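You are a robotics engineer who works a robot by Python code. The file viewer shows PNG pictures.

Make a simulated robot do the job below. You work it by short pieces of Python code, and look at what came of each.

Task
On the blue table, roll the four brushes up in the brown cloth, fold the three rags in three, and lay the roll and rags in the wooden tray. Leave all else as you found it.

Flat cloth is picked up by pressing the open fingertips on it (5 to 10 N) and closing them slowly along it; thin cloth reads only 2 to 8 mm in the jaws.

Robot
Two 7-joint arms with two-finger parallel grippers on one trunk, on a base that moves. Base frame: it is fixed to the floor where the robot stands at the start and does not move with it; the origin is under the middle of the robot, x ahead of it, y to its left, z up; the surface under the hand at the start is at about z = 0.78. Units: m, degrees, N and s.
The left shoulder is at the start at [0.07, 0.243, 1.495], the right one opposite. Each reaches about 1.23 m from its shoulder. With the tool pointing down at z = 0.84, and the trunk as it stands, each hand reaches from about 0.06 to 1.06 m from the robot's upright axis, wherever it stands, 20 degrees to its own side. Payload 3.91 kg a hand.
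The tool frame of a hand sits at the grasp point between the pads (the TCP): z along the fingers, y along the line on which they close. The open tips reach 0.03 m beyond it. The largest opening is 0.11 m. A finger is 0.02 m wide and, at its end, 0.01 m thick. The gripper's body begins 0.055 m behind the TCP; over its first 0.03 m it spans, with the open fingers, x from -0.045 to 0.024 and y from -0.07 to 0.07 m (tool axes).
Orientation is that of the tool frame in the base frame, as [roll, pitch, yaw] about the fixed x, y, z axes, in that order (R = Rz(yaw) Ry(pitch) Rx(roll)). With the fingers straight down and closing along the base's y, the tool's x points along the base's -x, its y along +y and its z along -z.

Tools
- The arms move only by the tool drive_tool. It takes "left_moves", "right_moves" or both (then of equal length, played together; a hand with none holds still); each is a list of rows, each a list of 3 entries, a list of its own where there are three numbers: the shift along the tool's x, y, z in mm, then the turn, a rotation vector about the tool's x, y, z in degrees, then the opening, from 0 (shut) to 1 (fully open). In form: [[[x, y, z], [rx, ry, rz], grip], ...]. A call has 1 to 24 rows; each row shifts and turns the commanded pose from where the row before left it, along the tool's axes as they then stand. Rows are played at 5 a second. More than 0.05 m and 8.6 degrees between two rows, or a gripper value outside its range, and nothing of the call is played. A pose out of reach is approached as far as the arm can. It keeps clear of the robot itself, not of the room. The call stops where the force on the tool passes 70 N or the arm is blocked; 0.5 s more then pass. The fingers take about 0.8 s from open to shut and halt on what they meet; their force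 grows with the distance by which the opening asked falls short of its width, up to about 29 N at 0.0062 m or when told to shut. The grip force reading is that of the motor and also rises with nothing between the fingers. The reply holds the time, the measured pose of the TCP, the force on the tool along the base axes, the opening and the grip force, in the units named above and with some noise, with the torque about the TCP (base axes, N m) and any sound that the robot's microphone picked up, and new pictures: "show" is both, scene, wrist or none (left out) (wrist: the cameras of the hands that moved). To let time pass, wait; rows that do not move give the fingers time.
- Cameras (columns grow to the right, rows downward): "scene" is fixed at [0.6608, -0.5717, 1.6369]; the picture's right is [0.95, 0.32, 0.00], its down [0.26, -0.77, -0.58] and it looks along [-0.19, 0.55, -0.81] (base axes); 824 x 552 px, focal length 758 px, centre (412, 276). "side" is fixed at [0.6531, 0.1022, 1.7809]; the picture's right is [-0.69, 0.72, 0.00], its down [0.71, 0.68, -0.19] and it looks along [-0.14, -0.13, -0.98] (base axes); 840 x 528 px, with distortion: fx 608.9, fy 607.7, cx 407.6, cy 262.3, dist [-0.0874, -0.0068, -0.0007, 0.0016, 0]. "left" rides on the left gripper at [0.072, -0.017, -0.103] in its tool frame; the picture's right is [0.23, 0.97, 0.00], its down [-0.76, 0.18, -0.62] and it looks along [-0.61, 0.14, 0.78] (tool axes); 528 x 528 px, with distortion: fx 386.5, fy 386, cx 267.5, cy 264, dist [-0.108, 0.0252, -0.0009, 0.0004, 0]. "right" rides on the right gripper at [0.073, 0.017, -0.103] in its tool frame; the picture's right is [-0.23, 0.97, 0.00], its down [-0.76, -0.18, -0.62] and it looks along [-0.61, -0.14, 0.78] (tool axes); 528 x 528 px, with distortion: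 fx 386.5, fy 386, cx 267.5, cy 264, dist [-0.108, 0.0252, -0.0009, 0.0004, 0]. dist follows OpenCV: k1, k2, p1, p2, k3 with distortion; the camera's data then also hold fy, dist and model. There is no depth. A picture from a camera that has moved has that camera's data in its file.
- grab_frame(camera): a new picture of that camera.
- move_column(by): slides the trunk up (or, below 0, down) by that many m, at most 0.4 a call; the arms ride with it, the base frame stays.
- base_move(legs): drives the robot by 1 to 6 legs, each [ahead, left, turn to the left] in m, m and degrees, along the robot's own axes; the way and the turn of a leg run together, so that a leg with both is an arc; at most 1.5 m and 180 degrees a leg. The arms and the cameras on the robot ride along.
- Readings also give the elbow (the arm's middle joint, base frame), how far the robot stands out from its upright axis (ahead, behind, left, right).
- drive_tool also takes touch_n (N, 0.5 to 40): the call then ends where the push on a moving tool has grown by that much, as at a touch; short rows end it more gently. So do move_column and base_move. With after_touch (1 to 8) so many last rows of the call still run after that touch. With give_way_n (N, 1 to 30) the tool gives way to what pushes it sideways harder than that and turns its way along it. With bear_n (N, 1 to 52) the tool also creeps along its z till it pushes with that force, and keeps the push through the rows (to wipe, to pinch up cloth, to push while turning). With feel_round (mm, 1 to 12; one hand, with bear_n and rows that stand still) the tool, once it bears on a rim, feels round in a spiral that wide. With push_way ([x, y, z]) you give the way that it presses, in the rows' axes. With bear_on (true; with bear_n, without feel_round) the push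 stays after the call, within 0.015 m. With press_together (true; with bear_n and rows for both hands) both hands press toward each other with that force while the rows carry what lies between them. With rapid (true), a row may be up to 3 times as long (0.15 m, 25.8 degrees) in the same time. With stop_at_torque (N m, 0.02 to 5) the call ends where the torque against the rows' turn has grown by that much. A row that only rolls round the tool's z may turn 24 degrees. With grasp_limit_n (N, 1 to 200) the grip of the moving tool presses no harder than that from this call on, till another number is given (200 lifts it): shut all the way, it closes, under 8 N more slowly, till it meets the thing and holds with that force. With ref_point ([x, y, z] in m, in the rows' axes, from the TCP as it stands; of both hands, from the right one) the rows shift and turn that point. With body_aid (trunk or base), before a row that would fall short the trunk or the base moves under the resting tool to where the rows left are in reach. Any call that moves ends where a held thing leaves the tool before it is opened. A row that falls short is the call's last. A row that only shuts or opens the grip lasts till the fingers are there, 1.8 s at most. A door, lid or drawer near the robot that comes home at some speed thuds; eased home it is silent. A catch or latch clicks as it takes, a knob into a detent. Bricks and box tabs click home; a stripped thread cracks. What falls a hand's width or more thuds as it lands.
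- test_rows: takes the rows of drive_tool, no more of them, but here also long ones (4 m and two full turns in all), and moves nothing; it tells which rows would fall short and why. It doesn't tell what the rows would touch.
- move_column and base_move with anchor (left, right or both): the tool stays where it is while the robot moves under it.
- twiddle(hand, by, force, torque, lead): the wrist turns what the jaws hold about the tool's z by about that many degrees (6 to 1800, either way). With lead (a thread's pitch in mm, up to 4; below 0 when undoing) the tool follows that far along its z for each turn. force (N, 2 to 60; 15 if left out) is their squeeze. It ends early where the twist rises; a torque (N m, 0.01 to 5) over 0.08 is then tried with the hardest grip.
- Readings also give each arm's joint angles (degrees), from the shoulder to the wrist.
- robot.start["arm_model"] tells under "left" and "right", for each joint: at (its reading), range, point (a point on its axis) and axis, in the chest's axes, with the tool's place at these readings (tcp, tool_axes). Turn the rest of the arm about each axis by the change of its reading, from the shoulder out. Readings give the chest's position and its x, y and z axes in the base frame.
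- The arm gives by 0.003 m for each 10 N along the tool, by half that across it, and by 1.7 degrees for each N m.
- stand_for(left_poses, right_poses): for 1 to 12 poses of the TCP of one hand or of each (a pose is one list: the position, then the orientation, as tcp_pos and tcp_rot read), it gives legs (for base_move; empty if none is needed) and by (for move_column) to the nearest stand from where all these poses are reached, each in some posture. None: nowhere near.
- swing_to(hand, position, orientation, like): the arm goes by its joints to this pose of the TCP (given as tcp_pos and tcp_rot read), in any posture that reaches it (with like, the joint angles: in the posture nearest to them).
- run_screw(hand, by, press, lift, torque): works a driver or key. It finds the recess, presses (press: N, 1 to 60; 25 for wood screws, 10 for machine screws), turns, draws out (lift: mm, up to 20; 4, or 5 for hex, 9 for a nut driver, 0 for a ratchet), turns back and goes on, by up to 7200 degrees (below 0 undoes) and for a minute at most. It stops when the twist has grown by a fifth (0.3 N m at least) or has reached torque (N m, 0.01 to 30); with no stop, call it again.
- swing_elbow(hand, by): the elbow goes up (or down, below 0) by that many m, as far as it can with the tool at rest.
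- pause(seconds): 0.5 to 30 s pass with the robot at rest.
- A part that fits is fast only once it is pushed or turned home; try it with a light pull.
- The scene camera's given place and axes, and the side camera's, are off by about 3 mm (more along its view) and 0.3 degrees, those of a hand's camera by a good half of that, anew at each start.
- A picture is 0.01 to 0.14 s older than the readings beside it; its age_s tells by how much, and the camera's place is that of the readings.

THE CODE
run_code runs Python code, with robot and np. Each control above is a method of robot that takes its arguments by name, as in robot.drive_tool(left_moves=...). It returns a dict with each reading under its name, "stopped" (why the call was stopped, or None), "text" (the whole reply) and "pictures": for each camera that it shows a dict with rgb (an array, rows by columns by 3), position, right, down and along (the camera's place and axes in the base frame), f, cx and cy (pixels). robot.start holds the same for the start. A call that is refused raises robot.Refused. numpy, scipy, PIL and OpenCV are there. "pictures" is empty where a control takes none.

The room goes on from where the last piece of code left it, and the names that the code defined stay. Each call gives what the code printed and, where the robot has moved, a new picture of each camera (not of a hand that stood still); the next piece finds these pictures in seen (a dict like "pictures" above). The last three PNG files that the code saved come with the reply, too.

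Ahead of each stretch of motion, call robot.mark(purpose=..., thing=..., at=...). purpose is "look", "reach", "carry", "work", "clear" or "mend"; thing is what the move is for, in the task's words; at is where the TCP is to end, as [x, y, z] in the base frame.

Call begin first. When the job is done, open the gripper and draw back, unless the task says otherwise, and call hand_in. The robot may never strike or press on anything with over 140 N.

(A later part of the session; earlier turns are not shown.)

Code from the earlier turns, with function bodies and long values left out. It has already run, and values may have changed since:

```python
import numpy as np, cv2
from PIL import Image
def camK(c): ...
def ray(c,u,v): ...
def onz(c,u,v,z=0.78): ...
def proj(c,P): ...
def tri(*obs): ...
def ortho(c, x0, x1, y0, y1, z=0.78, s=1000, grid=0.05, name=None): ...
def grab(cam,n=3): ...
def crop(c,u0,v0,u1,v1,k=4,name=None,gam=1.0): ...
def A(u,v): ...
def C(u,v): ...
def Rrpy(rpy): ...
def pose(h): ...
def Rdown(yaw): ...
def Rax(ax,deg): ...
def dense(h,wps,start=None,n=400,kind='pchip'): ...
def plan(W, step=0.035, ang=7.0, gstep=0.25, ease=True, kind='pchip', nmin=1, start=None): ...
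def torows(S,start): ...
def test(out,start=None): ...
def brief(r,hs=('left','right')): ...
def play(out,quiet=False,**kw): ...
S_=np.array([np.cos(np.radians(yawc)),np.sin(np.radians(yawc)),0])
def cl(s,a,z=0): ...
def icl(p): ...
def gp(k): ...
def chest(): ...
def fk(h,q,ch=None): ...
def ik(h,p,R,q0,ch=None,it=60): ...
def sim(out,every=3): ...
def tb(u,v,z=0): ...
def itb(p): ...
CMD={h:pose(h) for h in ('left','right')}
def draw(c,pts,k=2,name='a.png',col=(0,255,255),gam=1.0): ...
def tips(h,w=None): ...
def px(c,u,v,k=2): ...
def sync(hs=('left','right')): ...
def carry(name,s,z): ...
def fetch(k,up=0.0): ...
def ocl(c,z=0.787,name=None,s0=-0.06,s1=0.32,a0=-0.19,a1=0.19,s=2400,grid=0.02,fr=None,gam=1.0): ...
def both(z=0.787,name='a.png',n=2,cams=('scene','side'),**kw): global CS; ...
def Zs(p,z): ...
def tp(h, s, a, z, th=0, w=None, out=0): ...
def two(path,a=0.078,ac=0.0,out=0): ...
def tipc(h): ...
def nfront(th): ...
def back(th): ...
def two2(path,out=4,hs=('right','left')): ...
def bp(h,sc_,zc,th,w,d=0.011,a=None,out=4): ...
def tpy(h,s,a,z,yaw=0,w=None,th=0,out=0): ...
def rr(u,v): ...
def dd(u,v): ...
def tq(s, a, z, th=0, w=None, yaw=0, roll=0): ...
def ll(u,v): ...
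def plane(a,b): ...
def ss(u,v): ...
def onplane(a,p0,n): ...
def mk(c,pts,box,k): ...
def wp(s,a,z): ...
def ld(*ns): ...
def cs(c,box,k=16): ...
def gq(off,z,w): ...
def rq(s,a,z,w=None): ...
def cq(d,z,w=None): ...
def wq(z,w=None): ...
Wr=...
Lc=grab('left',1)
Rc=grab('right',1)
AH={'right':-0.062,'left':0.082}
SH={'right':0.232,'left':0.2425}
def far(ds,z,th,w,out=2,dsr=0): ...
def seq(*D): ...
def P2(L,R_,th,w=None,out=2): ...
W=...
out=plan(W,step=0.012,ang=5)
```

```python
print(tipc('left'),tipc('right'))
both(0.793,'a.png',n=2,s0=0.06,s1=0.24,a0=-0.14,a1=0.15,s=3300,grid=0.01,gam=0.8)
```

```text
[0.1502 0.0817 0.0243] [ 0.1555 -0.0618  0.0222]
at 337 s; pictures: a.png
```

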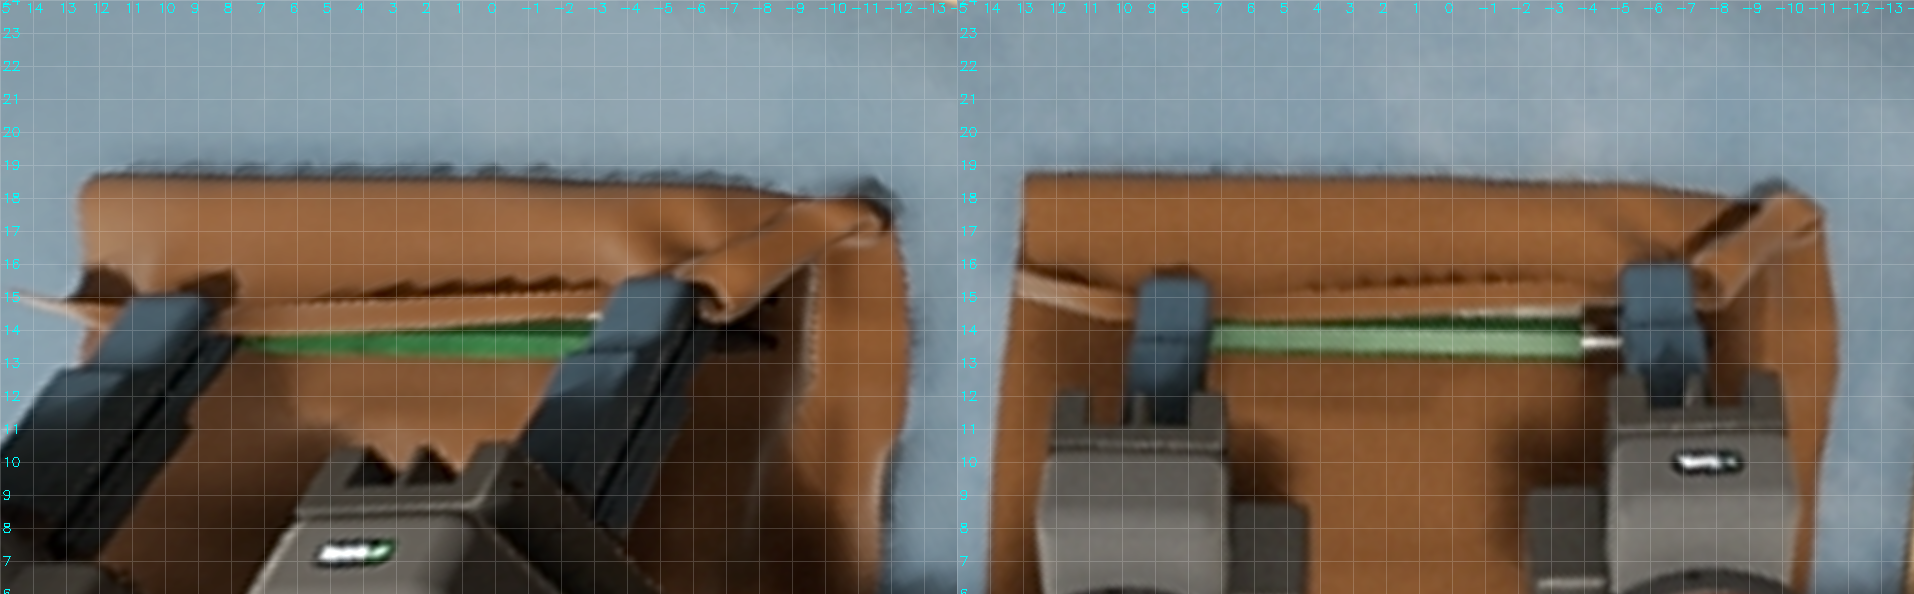

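```python
sync()
robot.mark(purpose='clear',thing='brown cloth',at=list(tp('right',0.10,AH['right'],0.03,-40)[0]))
r=play(plan(seq(P2((0.149,0.0255),(0.154,0.0245),-45,w=0.008)),ease=False,nmin=2),quiet=True)
W=seq(P2((0.135,0.0245),(0.138,0.024),-45,w=0.008),P2((0.124,0.0175),(0.126,0.0175),-43,w=0.008),P2((0.108,0.017),(0.108,0.017),-40,w=0.008),P2((0.06,0.04),(0.06,0.04),-25,w=0.02),P2((0.008,0.035),(0.008,0.035),-5,w=0.032))
r=play(plan(W,step=0.014,ang=6))
both(0.793,'a.png',n=1,s0=-0.03,s1=0.22,a0=-0.14,a1=0.15,s=3300,grid=0.01,gam=0.8)
```

```text
err left [-0.6  0.3  0. ] 0.36
  err right [-0.8  0.7  0.2] 0.27
t 340.6 stopped: None
  left pos [0.4992, 0.197, 0.8449] rot [174.7, 1.8, 79.5] F [-0.3, 0.3, 0.3] w 0.0324 gf 0.1 elb [0.393, 0.701, 1.058] q [24.1, 30.4, -73.2, 113.8, 26.8, -87.8, -17.8]
  right pos [0.4726, 0.0537, 0.8451] rot [-174.8, 2.0, -100.4] F [-0.9, -1.8, -2.2] w 0.0324 gf 0.0 elb [0.112, -0.317, 1.067] q [8.3, 39.5, -53.5, 119.2, 25.5, -85.9, -29.8]
  > left joints allow a turn about the tool's z of: [210.0, -180.0]
  > right joints allow a turn about the tool's z of: [170.0, -200.0]
at 341 s; pictures: scene, right, left, side, a.png
```

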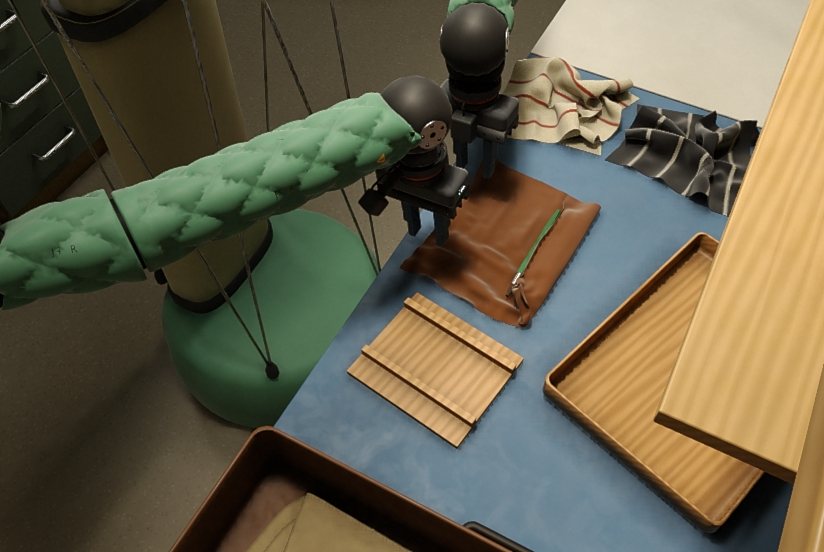

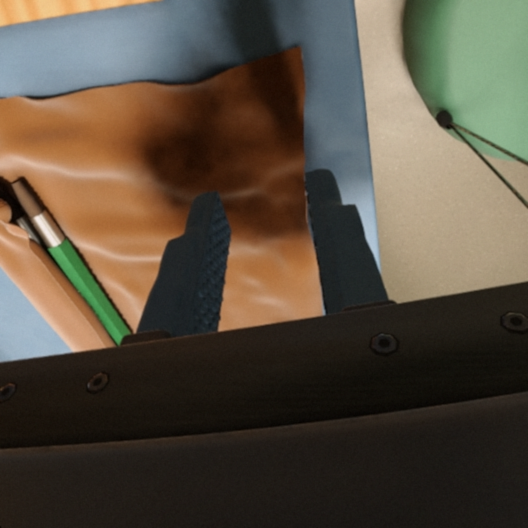

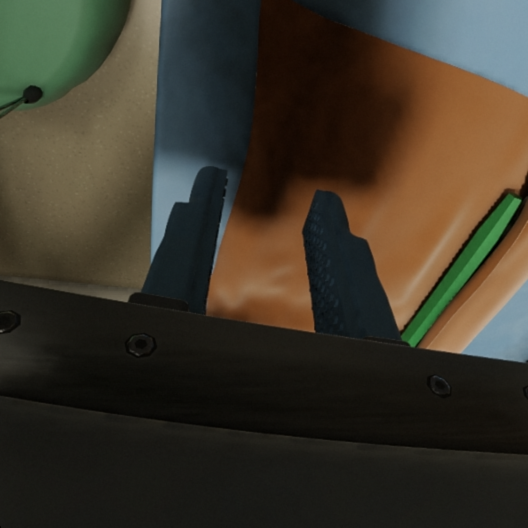

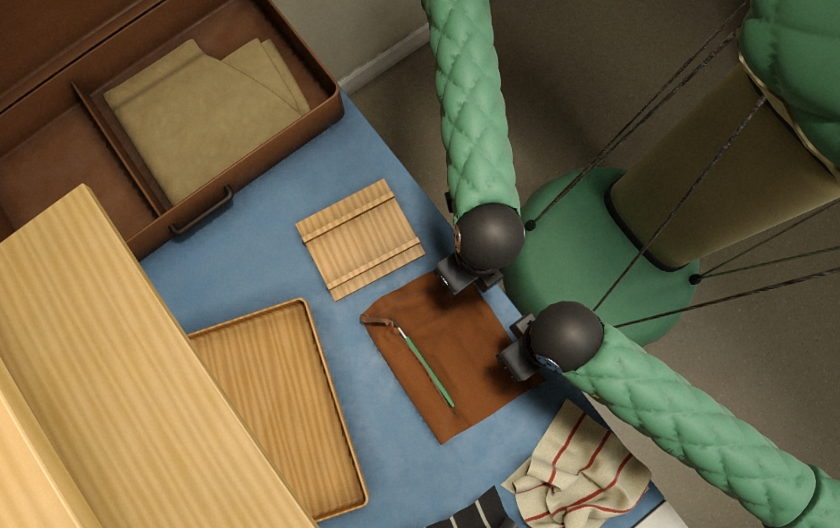

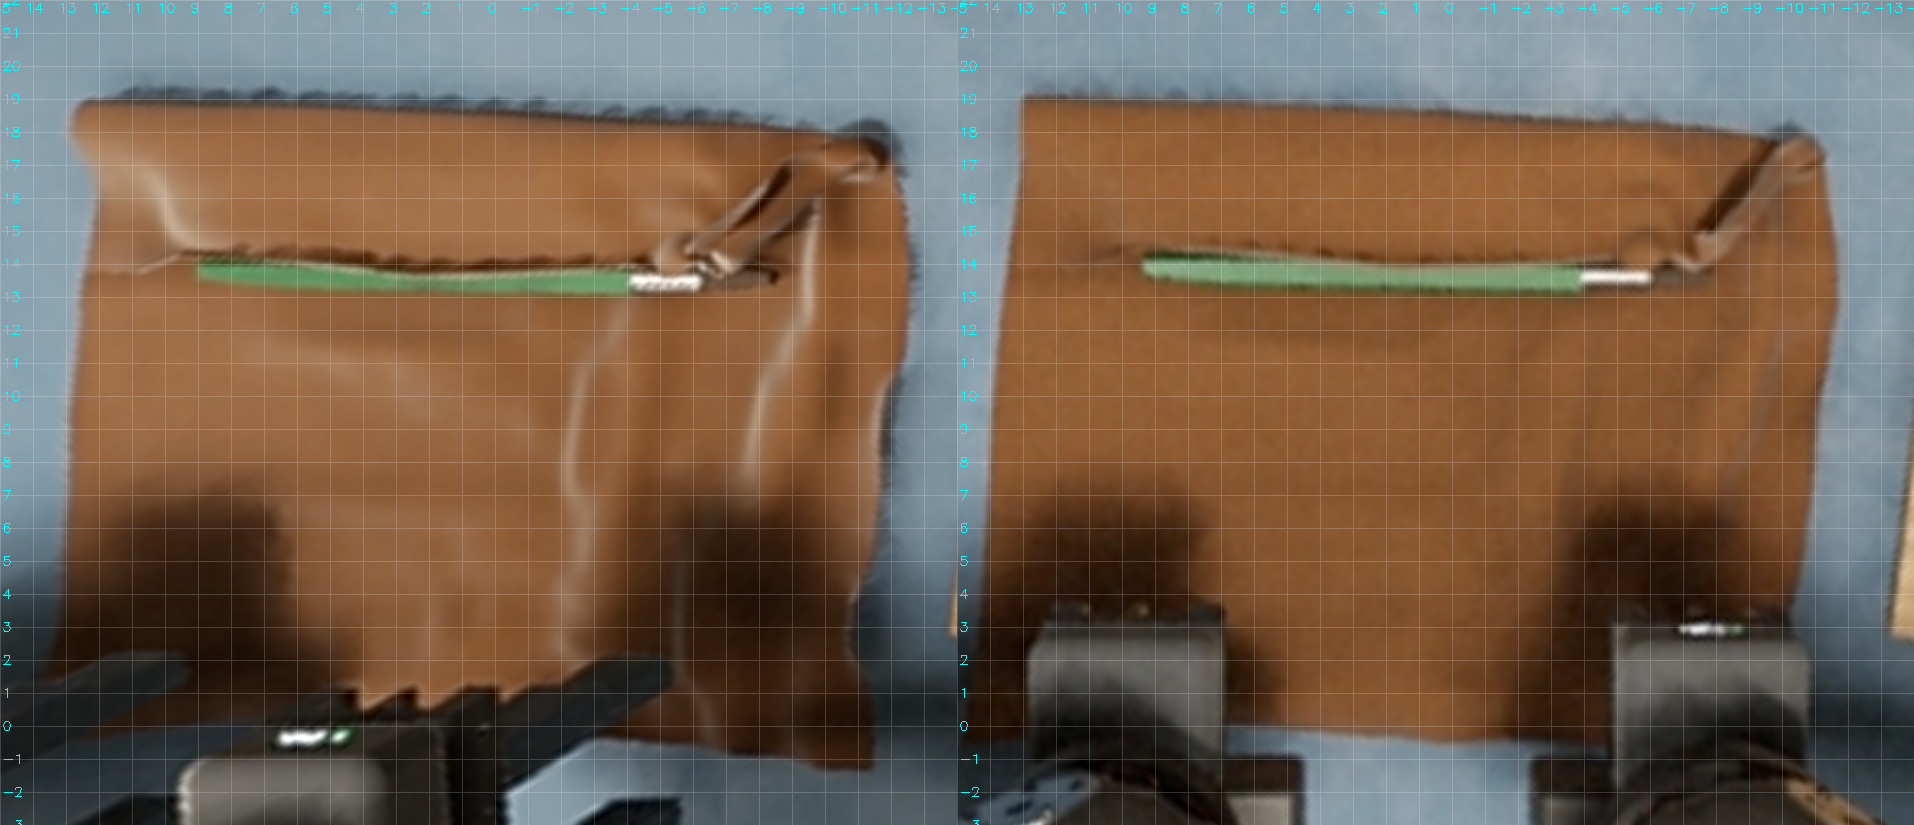

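```python
AH={'right':-0.074,'left':0.108}; SH={'right':-0.0015,'left':0.001}
W=seq(far(0.002,0.018,-2,0.031),far(0,0.003,0,0.030))
robot.mark(purpose='reach',thing='brown cloth',at=list(W['right'][-1][0]))
r=play(plan(W,step=0.018))
sync()
W={h:[(CMD[h][0]+0.011*S_,None,0.0)] for h in AH}
robot.mark(purpose='work',thing='brown cloth',at=list(W['right'][-1][0]))
r=play(plan(W,ease=False,nmin=8),bear_n=6)
print(tipc('left'),tipc('right'))
```

```text
err right [-0.5  0.7  0.3] 0.46
  err left [0.  0.  0.1] 0.43
t 342.2 stopped: None
  right pos [0.464, 0.0432, 0.8133] rot [-179.6, 2.1, -100.6] F [-1.3, -1.6, -2.4] w 0.0304 gf 0.1 elb [0.108, -0.317, 1.067] q [7.9, 39.6, -53.4, 115.4, 29.7, -84.6, -31.8]
  left pos [0.5002, 0.2231, 0.8131] rot [179.6, 2.1, 79.7] F [-0.5, -0.2, 0.0] w 0.0304 gf 0.1 elb [0.386, 0.7169, 1.062] q [23.1, 32.1, -72.3, 110.8, 31.6, -85.0, -20.8]
  > left joints allow a turn about the tool's z of: [200.0, -190.0]
  > right joints allow a turn about the tool's z of: [180.0, -190.0]
  err right [-0.   0.3 -2.2] 0.25
  err left [-0.2 -0.6 -2.1] 0.3
t 344.3 stopped: None
  right pos [0.4748, 0.0415, 0.8111] rot [-179.8, 2.0, -100.5] F [-2.2, -0.7, 3.7] w 0.002 gf 24.8 elb [0.116, -0.314, 1.066] q [8.8, 39.1, -53.3, 114.1, 30.4, -84.7, -32.5]
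  left pos [0.5108, 0.2205, 0.811] rot [179.6, 1.8, 79.7] F [-1.4, 0.3, 5.0] w 0.0018 gf 29.7 elb [0.391, 0.712, 1.062] q [23.8, 31.6, -72.1, 109.5, 32.1, -85.0, -21.4]
  > left joints allow a turn about the tool's z of: [200.0, -190.0]
  > right joints allow a turn about the tool's z of: [170.0, -190.0]
[0.0121 0.1075 0.001 ] [ 0.0089 -0.0731  0.0011]
at 344 s; pictures: scene, right, left, side
```

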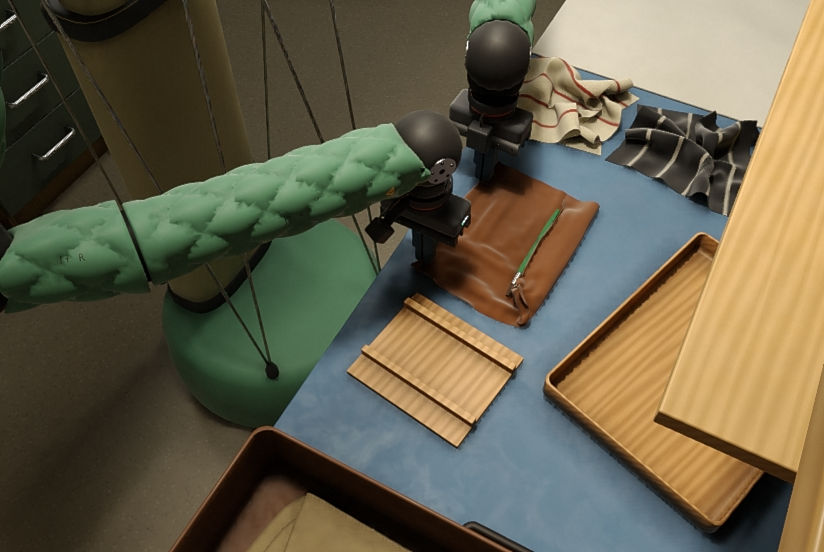

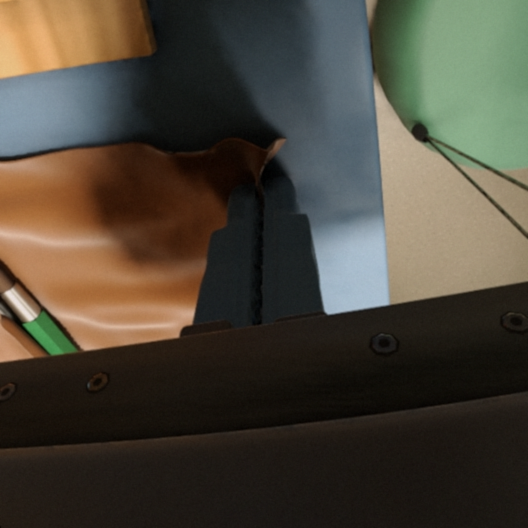

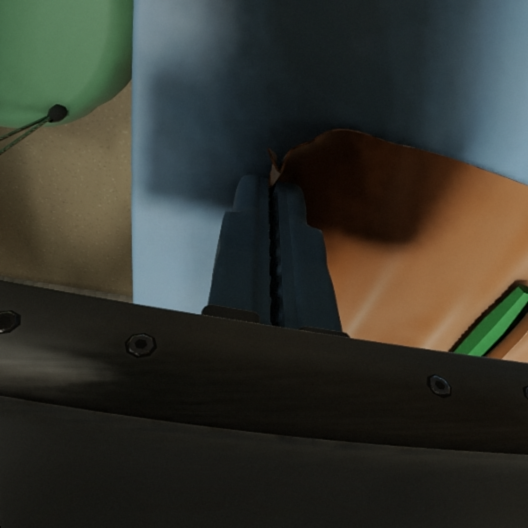

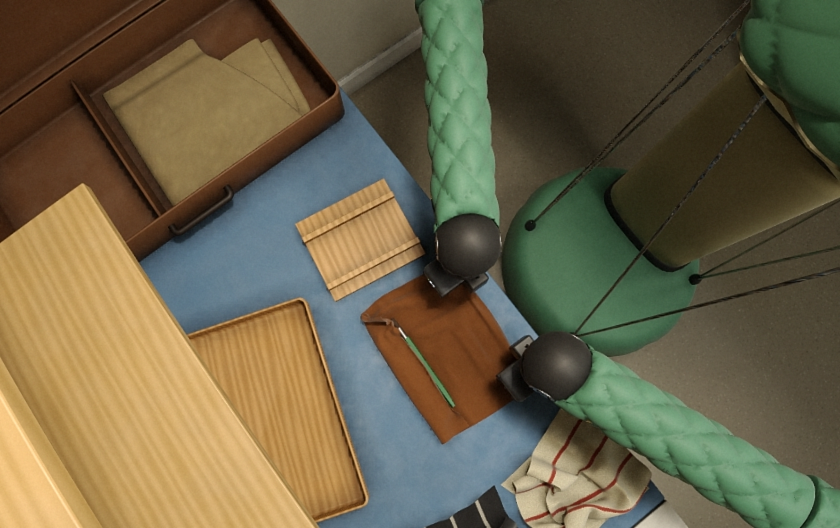

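```python
def P3(s,z,th,da=0,w=None,out=2,dr=-0.005): return {'left':tp('left',s,AH['left']+da,z,th,w,out),'right':tp('right',s+dr,AH['right']+da,z,th,w,out)}
dz=0.003
W=seq(P3(0.034,0.052+dz,2,-0.002),P3(0.080,0.094+dz,6,-0.004),P3(0.135,0.112+dz,11,-0.007),P3(0.186,0.100+dz,17,-0.009),P3(0.224,0.066+dz,24,-0.011),P3(0.237,0.030+dz,29,-0.011))
out=plan(W,step=0.022,ang=5); sim(out,4); t_=test(out)
```

```text
left 0 elb [0.394 0.709 1.065] wr [0.515 0.226 1.013] q [ 25.  31. -72. 109.  34. -86. -22.] 0.0
left 4 elb [0.434 0.694 1.083] wr [0.574 0.213 1.082] q [ 30.  30. -68. 110.  44. -93. -24.] 0.0
left 8 elb [0.48  0.653 1.1  ] wr [0.672 0.191 1.111] q [ 36.  26. -64. 101.  54. -98. -29.] 0.0
left 12 elb [0.514 0.591 1.11 ] wr [0.78  0.168 1.074] q [  40.   20.  -63.   83.   61. -100.  -38.] 0.0
left 16 elb [0.526 0.535 1.111] wr [0.836 0.157 1.005] q [  42.   14.  -63.   66.   65. -101.  -46.] 0.0
right 0 elb [ 0.121 -0.314  1.067] wr [0.476 0.034 1.013] q [ 10.  39. -53. 114.  32. -86. -33.] 0.0
right 4 elb [ 0.164 -0.319  1.077] wr [0.533 0.02  1.082] q [ 15.  38. -50. 115.  41. -95. -34.] 0.0
right 8 elb [ 0.231 -0.301  1.084] wr [ 0.632 -0.002  1.111] q [  23.   35.  -47.  107.   50. -102.  -38.] 0.0
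right 12 elb [ 0.299 -0.263  1.088] wr [ 0.739 -0.025  1.074] q [  30.   29.  -47.   90.   56. -105.  -46.] 0.0
right 16 elb [ 0.339 -0.223  1.087] wr [ 0.796 -0.036  1.005] q [  33.   24.  -49.   74.   59. -106.  -52.] 0.0
every row is in reach
at 344 s; pictures: scene, side
```

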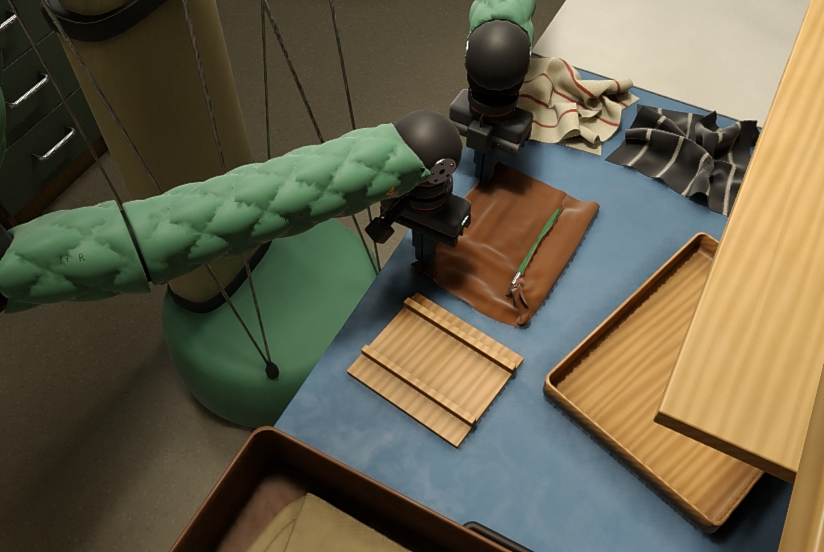

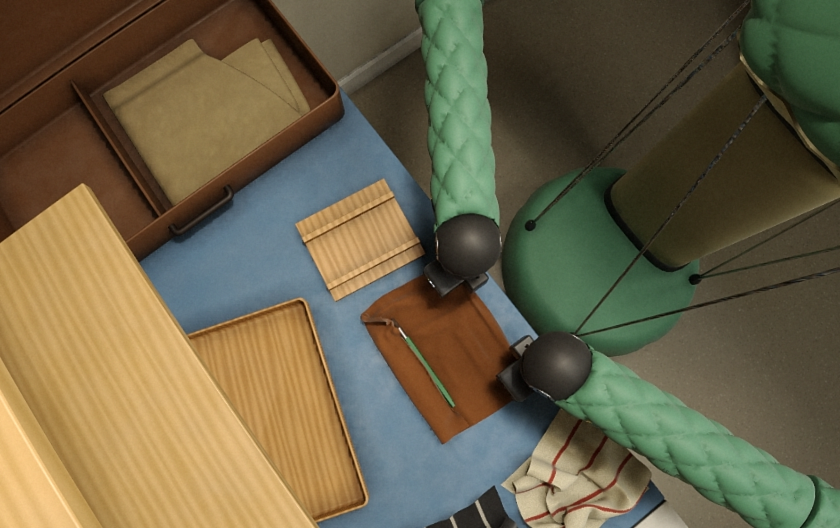

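```python
robot.mark(purpose='work',thing='brown cloth',at=list(W['right'][-1][0]))
r=play(out); print(tipc('left'),tipc('right'))
both(0.795,'a.png',n=1,s0=0.08,s1=0.28,a0=-0.14,a1=0.15,s=3300,grid=0.01,gam=0.8)
```

```text
err left [ 0.3  0.7 -2.6] 0.19
  err right [ 0.7 -0.7 -2.7] 0.24
t 348.2 stopped: None
  left pos [0.7449, 0.1677, 0.8366] rot [-151.1, 1.9, 80.6] F [-1.1, -0.8, 0.0] w 0.0017 gf 29.3 elb [0.524, 0.548, 1.106] q [40.9, 15.4, -62.8, 69.9, 64.3, -100.9, -44.4]
  right pos [0.7072, -0.0138, 0.8365] rot [151.0, 1.8, -101.6] F [-1.5, -0.5, -2.7] w 0.002 gf 24.3 elb [0.339, -0.242, 1.096] q [34.1, 26.1, -52.2, 76.9, 61.5, -104.4, -49.8]
  > left joints allow a turn about the tool's z of: [130.0, -230.0]
  > right joints allow a turn about the tool's z of: [230.0, -120.0]
[0.2372 0.0976 0.0304] [ 0.2329 -0.0854  0.0303]
at 348 s; pictures: scene, right, left, side, a.png
```

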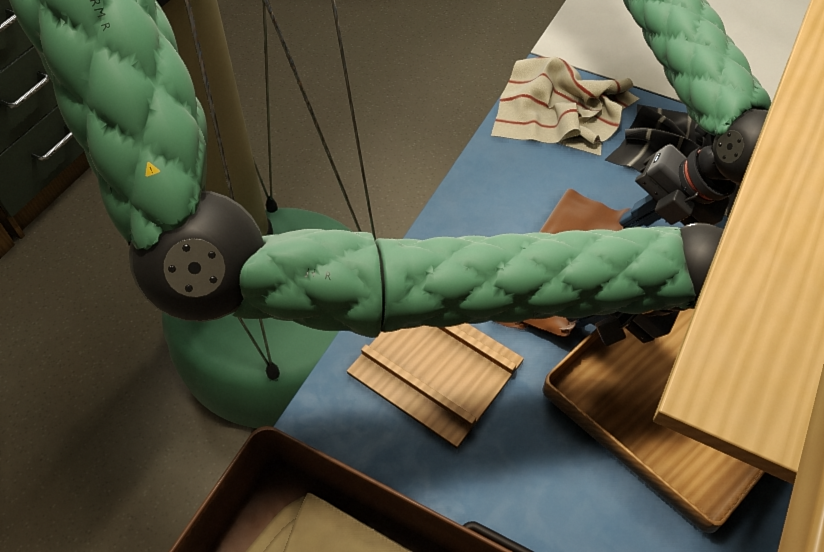

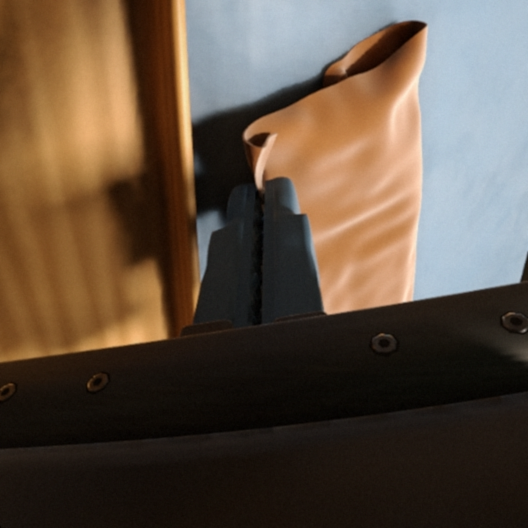

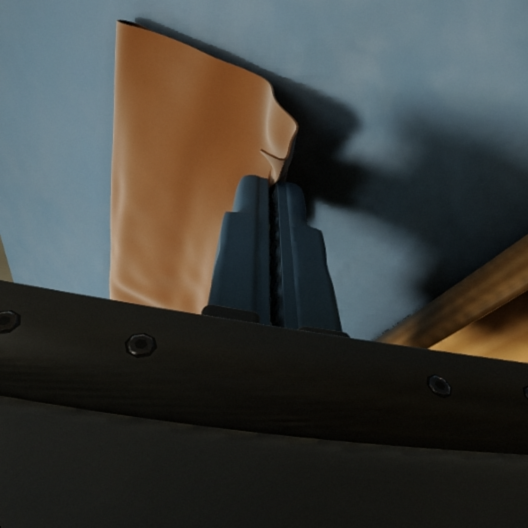

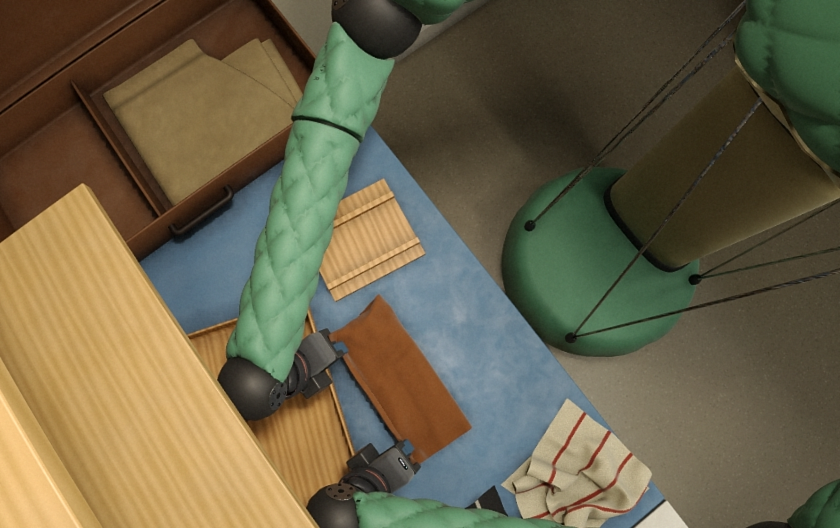

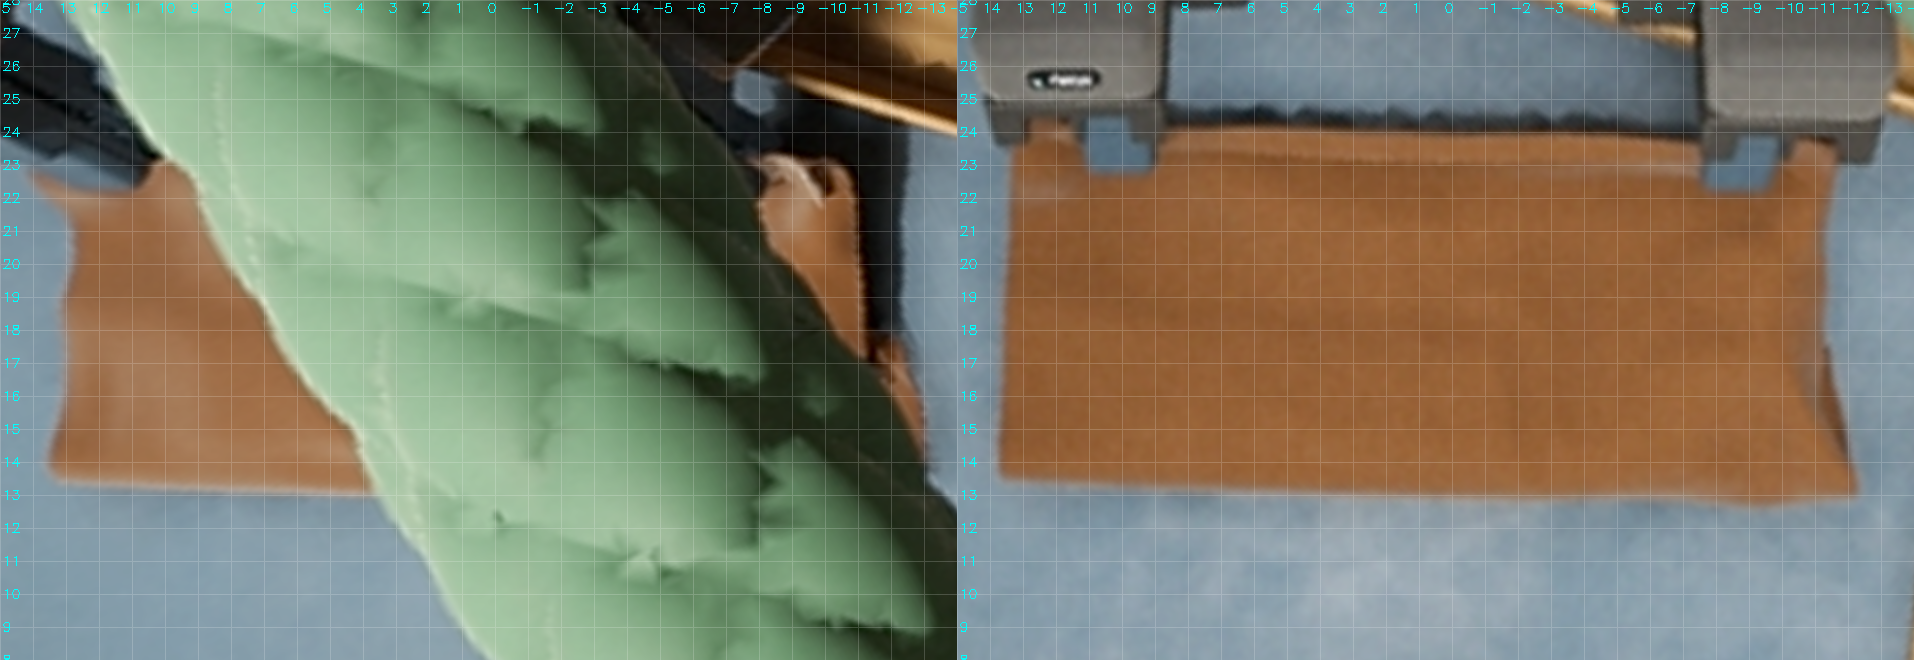

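```python
sync()
W=seq(P3(0.235,0.018,29,-0.013),P3(0.232,0.0105,29,-0.014))
robot.mark(purpose='work',thing='brown cloth',at=list(W['right'][-1][0]))
r=play(plan(W,step=0.008),quiet=True)
robot.mark(purpose='clear',thing='brown cloth',at=list(P3(0.25,0.05,25)['right'][0]))
r=play(plan(seq(P3(0.2325,0.0115,29,-0.014,w=0.009)),ease=False,nmin=2),quiet=True)
W=seq(P3(0.247,0.034,29,-0.014,w=0.009),P3(0.245,0.055,22,-0.012,w=0.012))
W['left']+= [tq(0.20,0.12,0.06,8,w=0.024,yaw=-50),tq(0.16,0.129,0.04,0,w=0.030,yaw=0)]
W['right']+=[tq(0.20,-0.103,0.06,8,w=0.024,yaw=50),tq(0.158,-0.110,0.04,0,w=0.030,yaw=0)]
out=plan(W,step=0.016,ang=7.5); sim(out,5); t_=test(out)
```

```text
left 0 elb [0.527 0.529 1.106] wr [0.838 0.154 0.99 ] q [  41.   14.  -63.   65.   64. -100.  -47.] 0.0
left 5 elb [0.52  0.581 1.107] wr [0.788 0.163 1.05 ] q [ 40.  19. -64.  80.  55. -96. -35.] 0.0
left 10 elb [0.479 0.612 1.08 ] wr [0.714 0.17  1.058] q [ 34.  22. -62.  91.  40. -99.   3.] 0.0
left 15 elb [0.422 0.627 1.045] wr [0.682 0.199 1.051] q [ 26.  22. -54.  96.  35. -98.  30.] 0.0
left 19 elb [0.379 0.628 1.023] wr [0.66  0.214 1.04 ] q [ 21.  21. -49.  98.  29. -96.  48.] 0.0001
right 0 elb [ 0.348 -0.234  1.094] wr [ 0.797 -0.04   0.99 ] q [  35.   25.  -53.   73.   61. -103.  -52.] 0.0
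right 5 elb [ 0.317 -0.269  1.098] wr [ 0.751 -0.026  1.049] q [ 32.  30. -52.  87.  54. -99. -41.] 0.0
right 10 elb [ 0.263 -0.275  1.074] wr [ 0.683 -0.002  1.058] q [  25.   31.  -49.   97.   38. -100.   -5.] 0.0
right 15 elb [ 0.204 -0.26   1.043] wr [ 0.641 -0.015  1.051] q [ 17.  30. -40. 101.  34. -98.  21.] 0.0
right 19 elb [ 0.165 -0.239  1.023] wr [ 0.615 -0.021  1.04 ] q [ 11.  28. -35. 103.  29. -96.  38.] 0.0001
every row is in reach
at 351 s; pictures: scene, right, left, side
```

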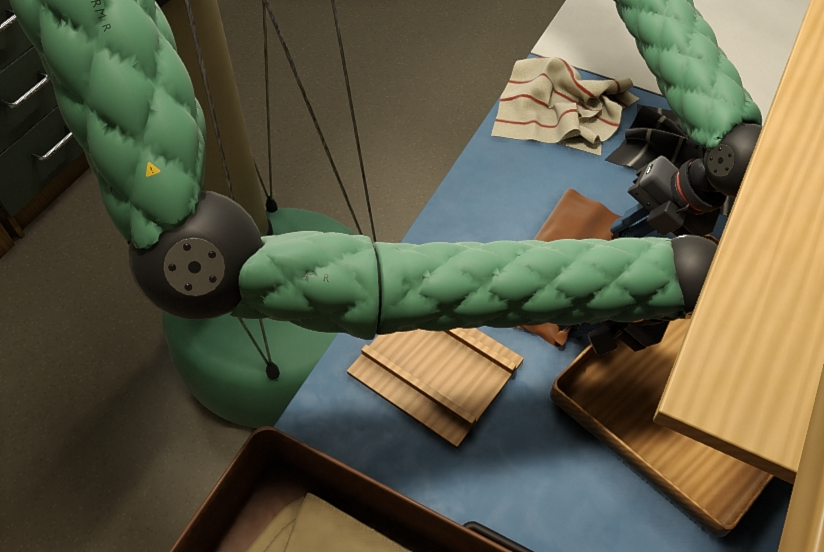

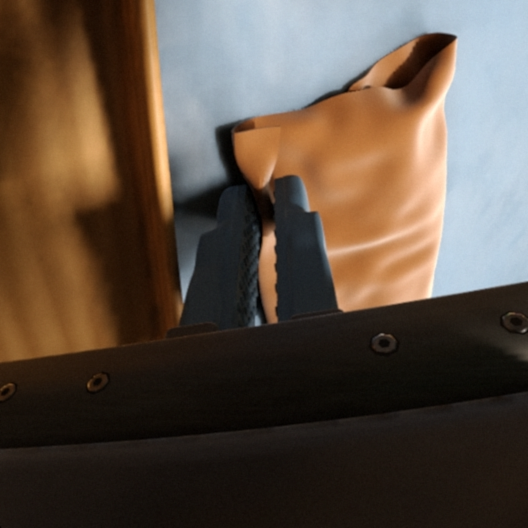

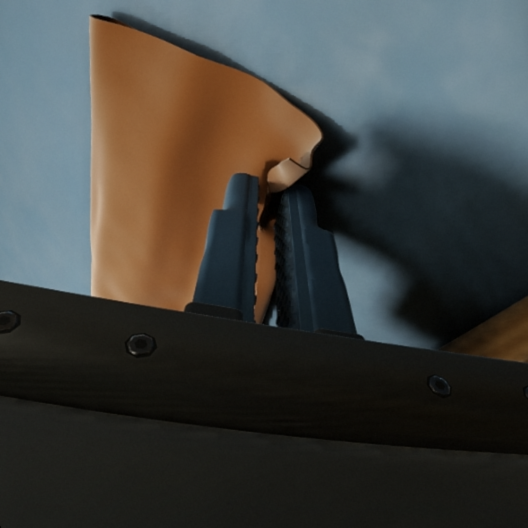

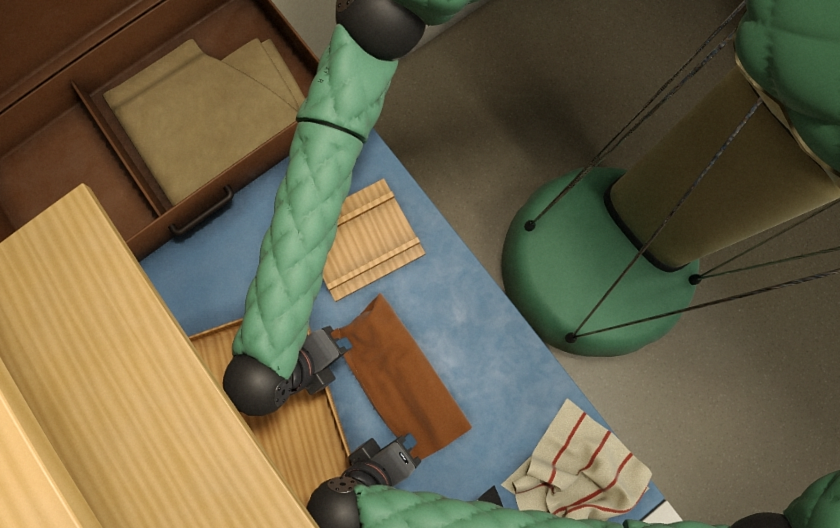

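```python
robot.mark(purpose='reach',thing='roll',at=list(W['right'][-1][0]))
r=play(out)
CS={k:grab(k,1) for k in('scene','side')}; Lc=grab('left',2); Rc=grab('right',2)
Image.fromarray(np.hstack([ocl(Lc,0.786,s0=0.10,s1=0.26,a0=0.04,a1=0.20,s=5000,grid=0.01,gam=0.8),ocl(Rc,0.786,s0=0.10,s1=0.26,a0=-0.18,a1=-0.02,s=5000,grid=0.01,gam=0.8)])).save('a.png')
```

```text
err left [ 0.5  0.4 -0.5] 0.3
  err right [ 0.1 -0.9  0.3] 0.33
t 356.7 stopped: None
  left pos [0.6607, 0.2144, 0.8495] rot [180.0, -0.3, 169.6] F [-1.9, -1.1, 0.3] w 0.0302 gf 0.0 elb [0.377, 0.632, 1.024] q [20.4, 21.5, -49.4, 99.2, 29.4, -96.0, 47.9]
  right pos [0.6151, -0.0216, 0.8503] rot [-179.9, -0.1, 169.9] F [0.0, -0.4, -0.4] w 0.03 gf 0.1 elb [0.158, -0.237, 1.023] q [10.5, 27.9, -33.9, 104.2, 28.8, -96.2, 37.9]
  > left joints allow a turn about the tool's z of: [250.0, -140.0]
  > right joints allow a turn about the tool's z of: [140.0, -240.0]
at 357 s; pictures: scene, right, left, side, a.png
```

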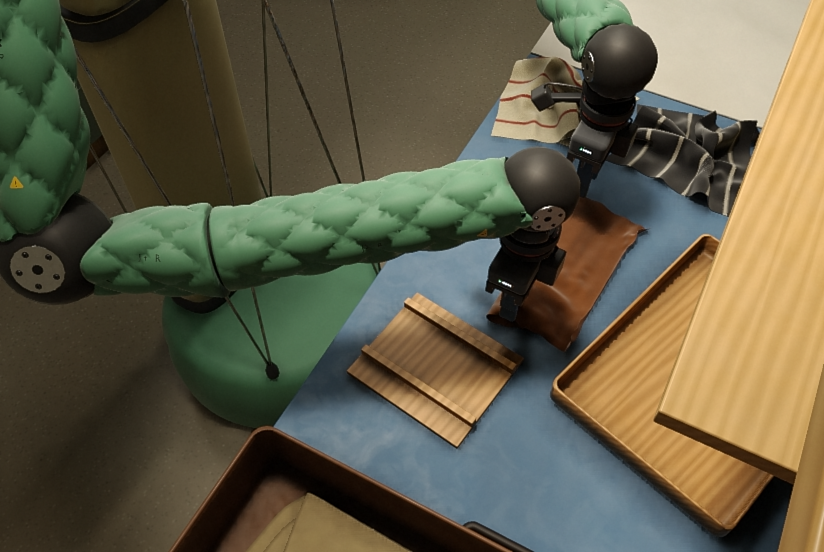

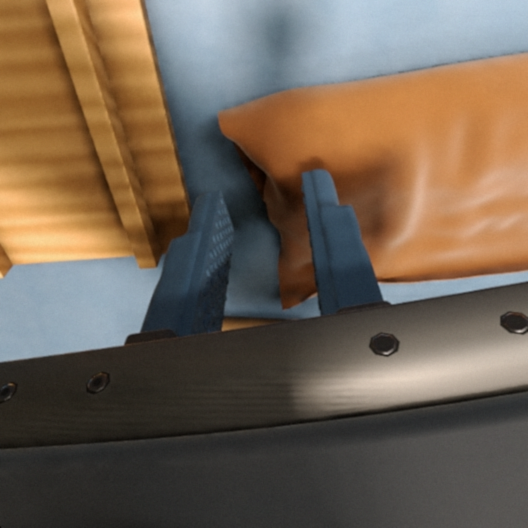

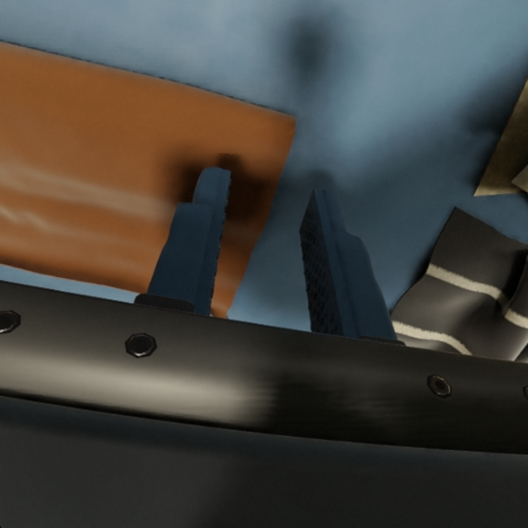

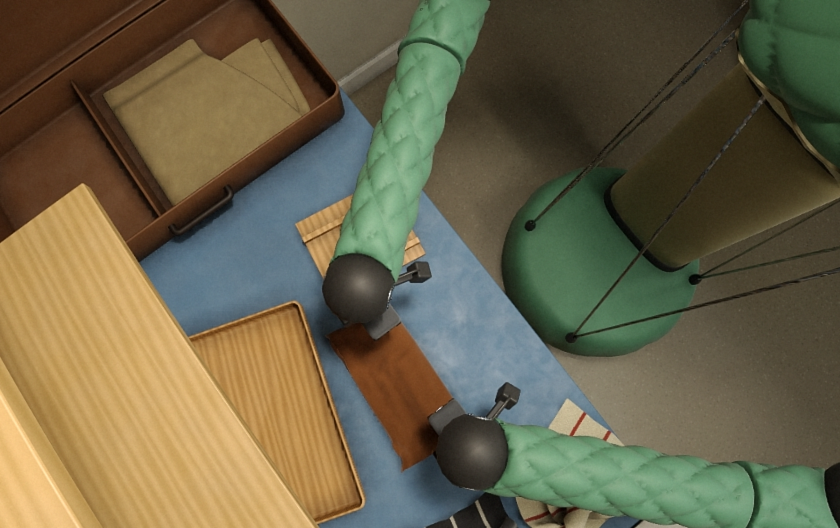

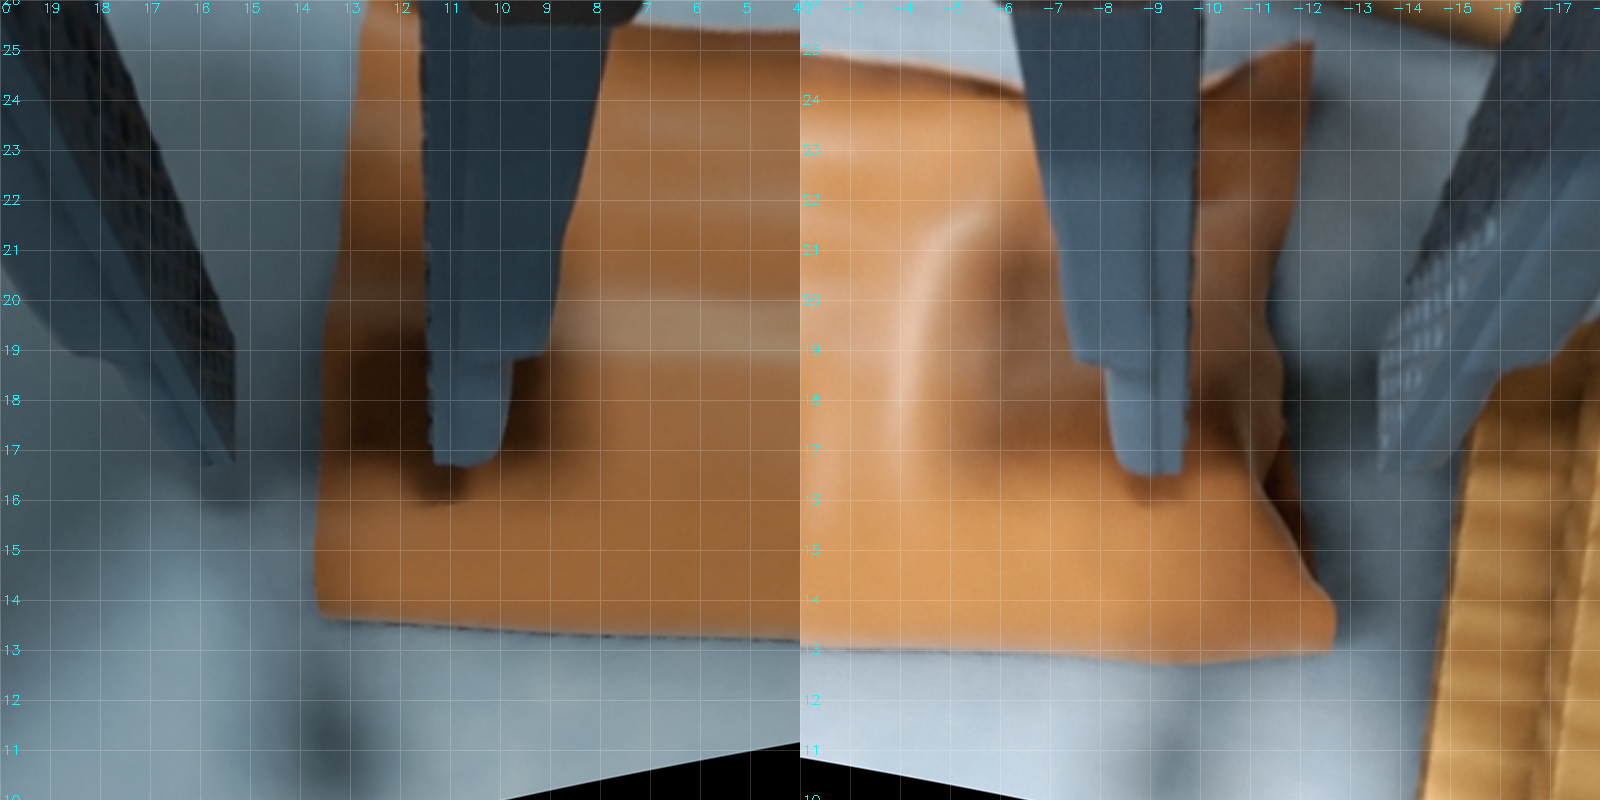

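```python
W={'left':[tq(0.161,0.131,0.02,0,w=0.030),tq(0.161,0.131,0.0045,0,w=0.030)],'right':[tq(0.157,-0.109,0.02,0,w=0.030),tq(0.157,-0.109,0.004,0,w=0.030)]}
robot.mark(purpose='reach',thing='roll',at=list(W['right'][-1][0]))
r=play(plan(W,step=0.01))
print(tipc('left'),tipc('right'))
Lc=grab('left',1); Rc=grab('right',1)
Image.fromarray(np.hstack([crop(Lc,120,60,420,330,3,gam=0.7),crop(Rc,110,60,410,330,3,gam=0.7)])).save('a.png')
```

```text
err left [-0.  -0.1 -0.1] 0.3
  err right [ 0.1 -0.9  0.3] 0.33
t 358.5 stopped: None
  left pos [0.6615, 0.2157, 0.8144] rot [180.0, -0.3, 169.6] F [-2.0, -0.8, 0.4] w 0.0302 gf 0.0 elb [0.37, 0.628, 1.02] q [19.6, 21.0, -49.9, 95.6, 28.3, -92.5, 46.7]
  right pos [0.6143, -0.0205, 0.8143] rot [-179.9, -0.1, 169.9] F [-0.3, -0.5, 0.4] w 0.03 gf 0.0 elb [0.154, -0.229, 1.018] q [9.8, 27.2, -34.7, 100.7, 27.6, -92.6, 36.9]
  > left joints allow a turn about the tool's z of: [250.0, -140.0]
  > right joints allow a turn about the tool's z of: [140.0, -240.0]
[0.1609 0.1309 0.0044] [ 0.1572 -0.11    0.0043]
at 359 s; pictures: scene, right, left, side, a.png
```

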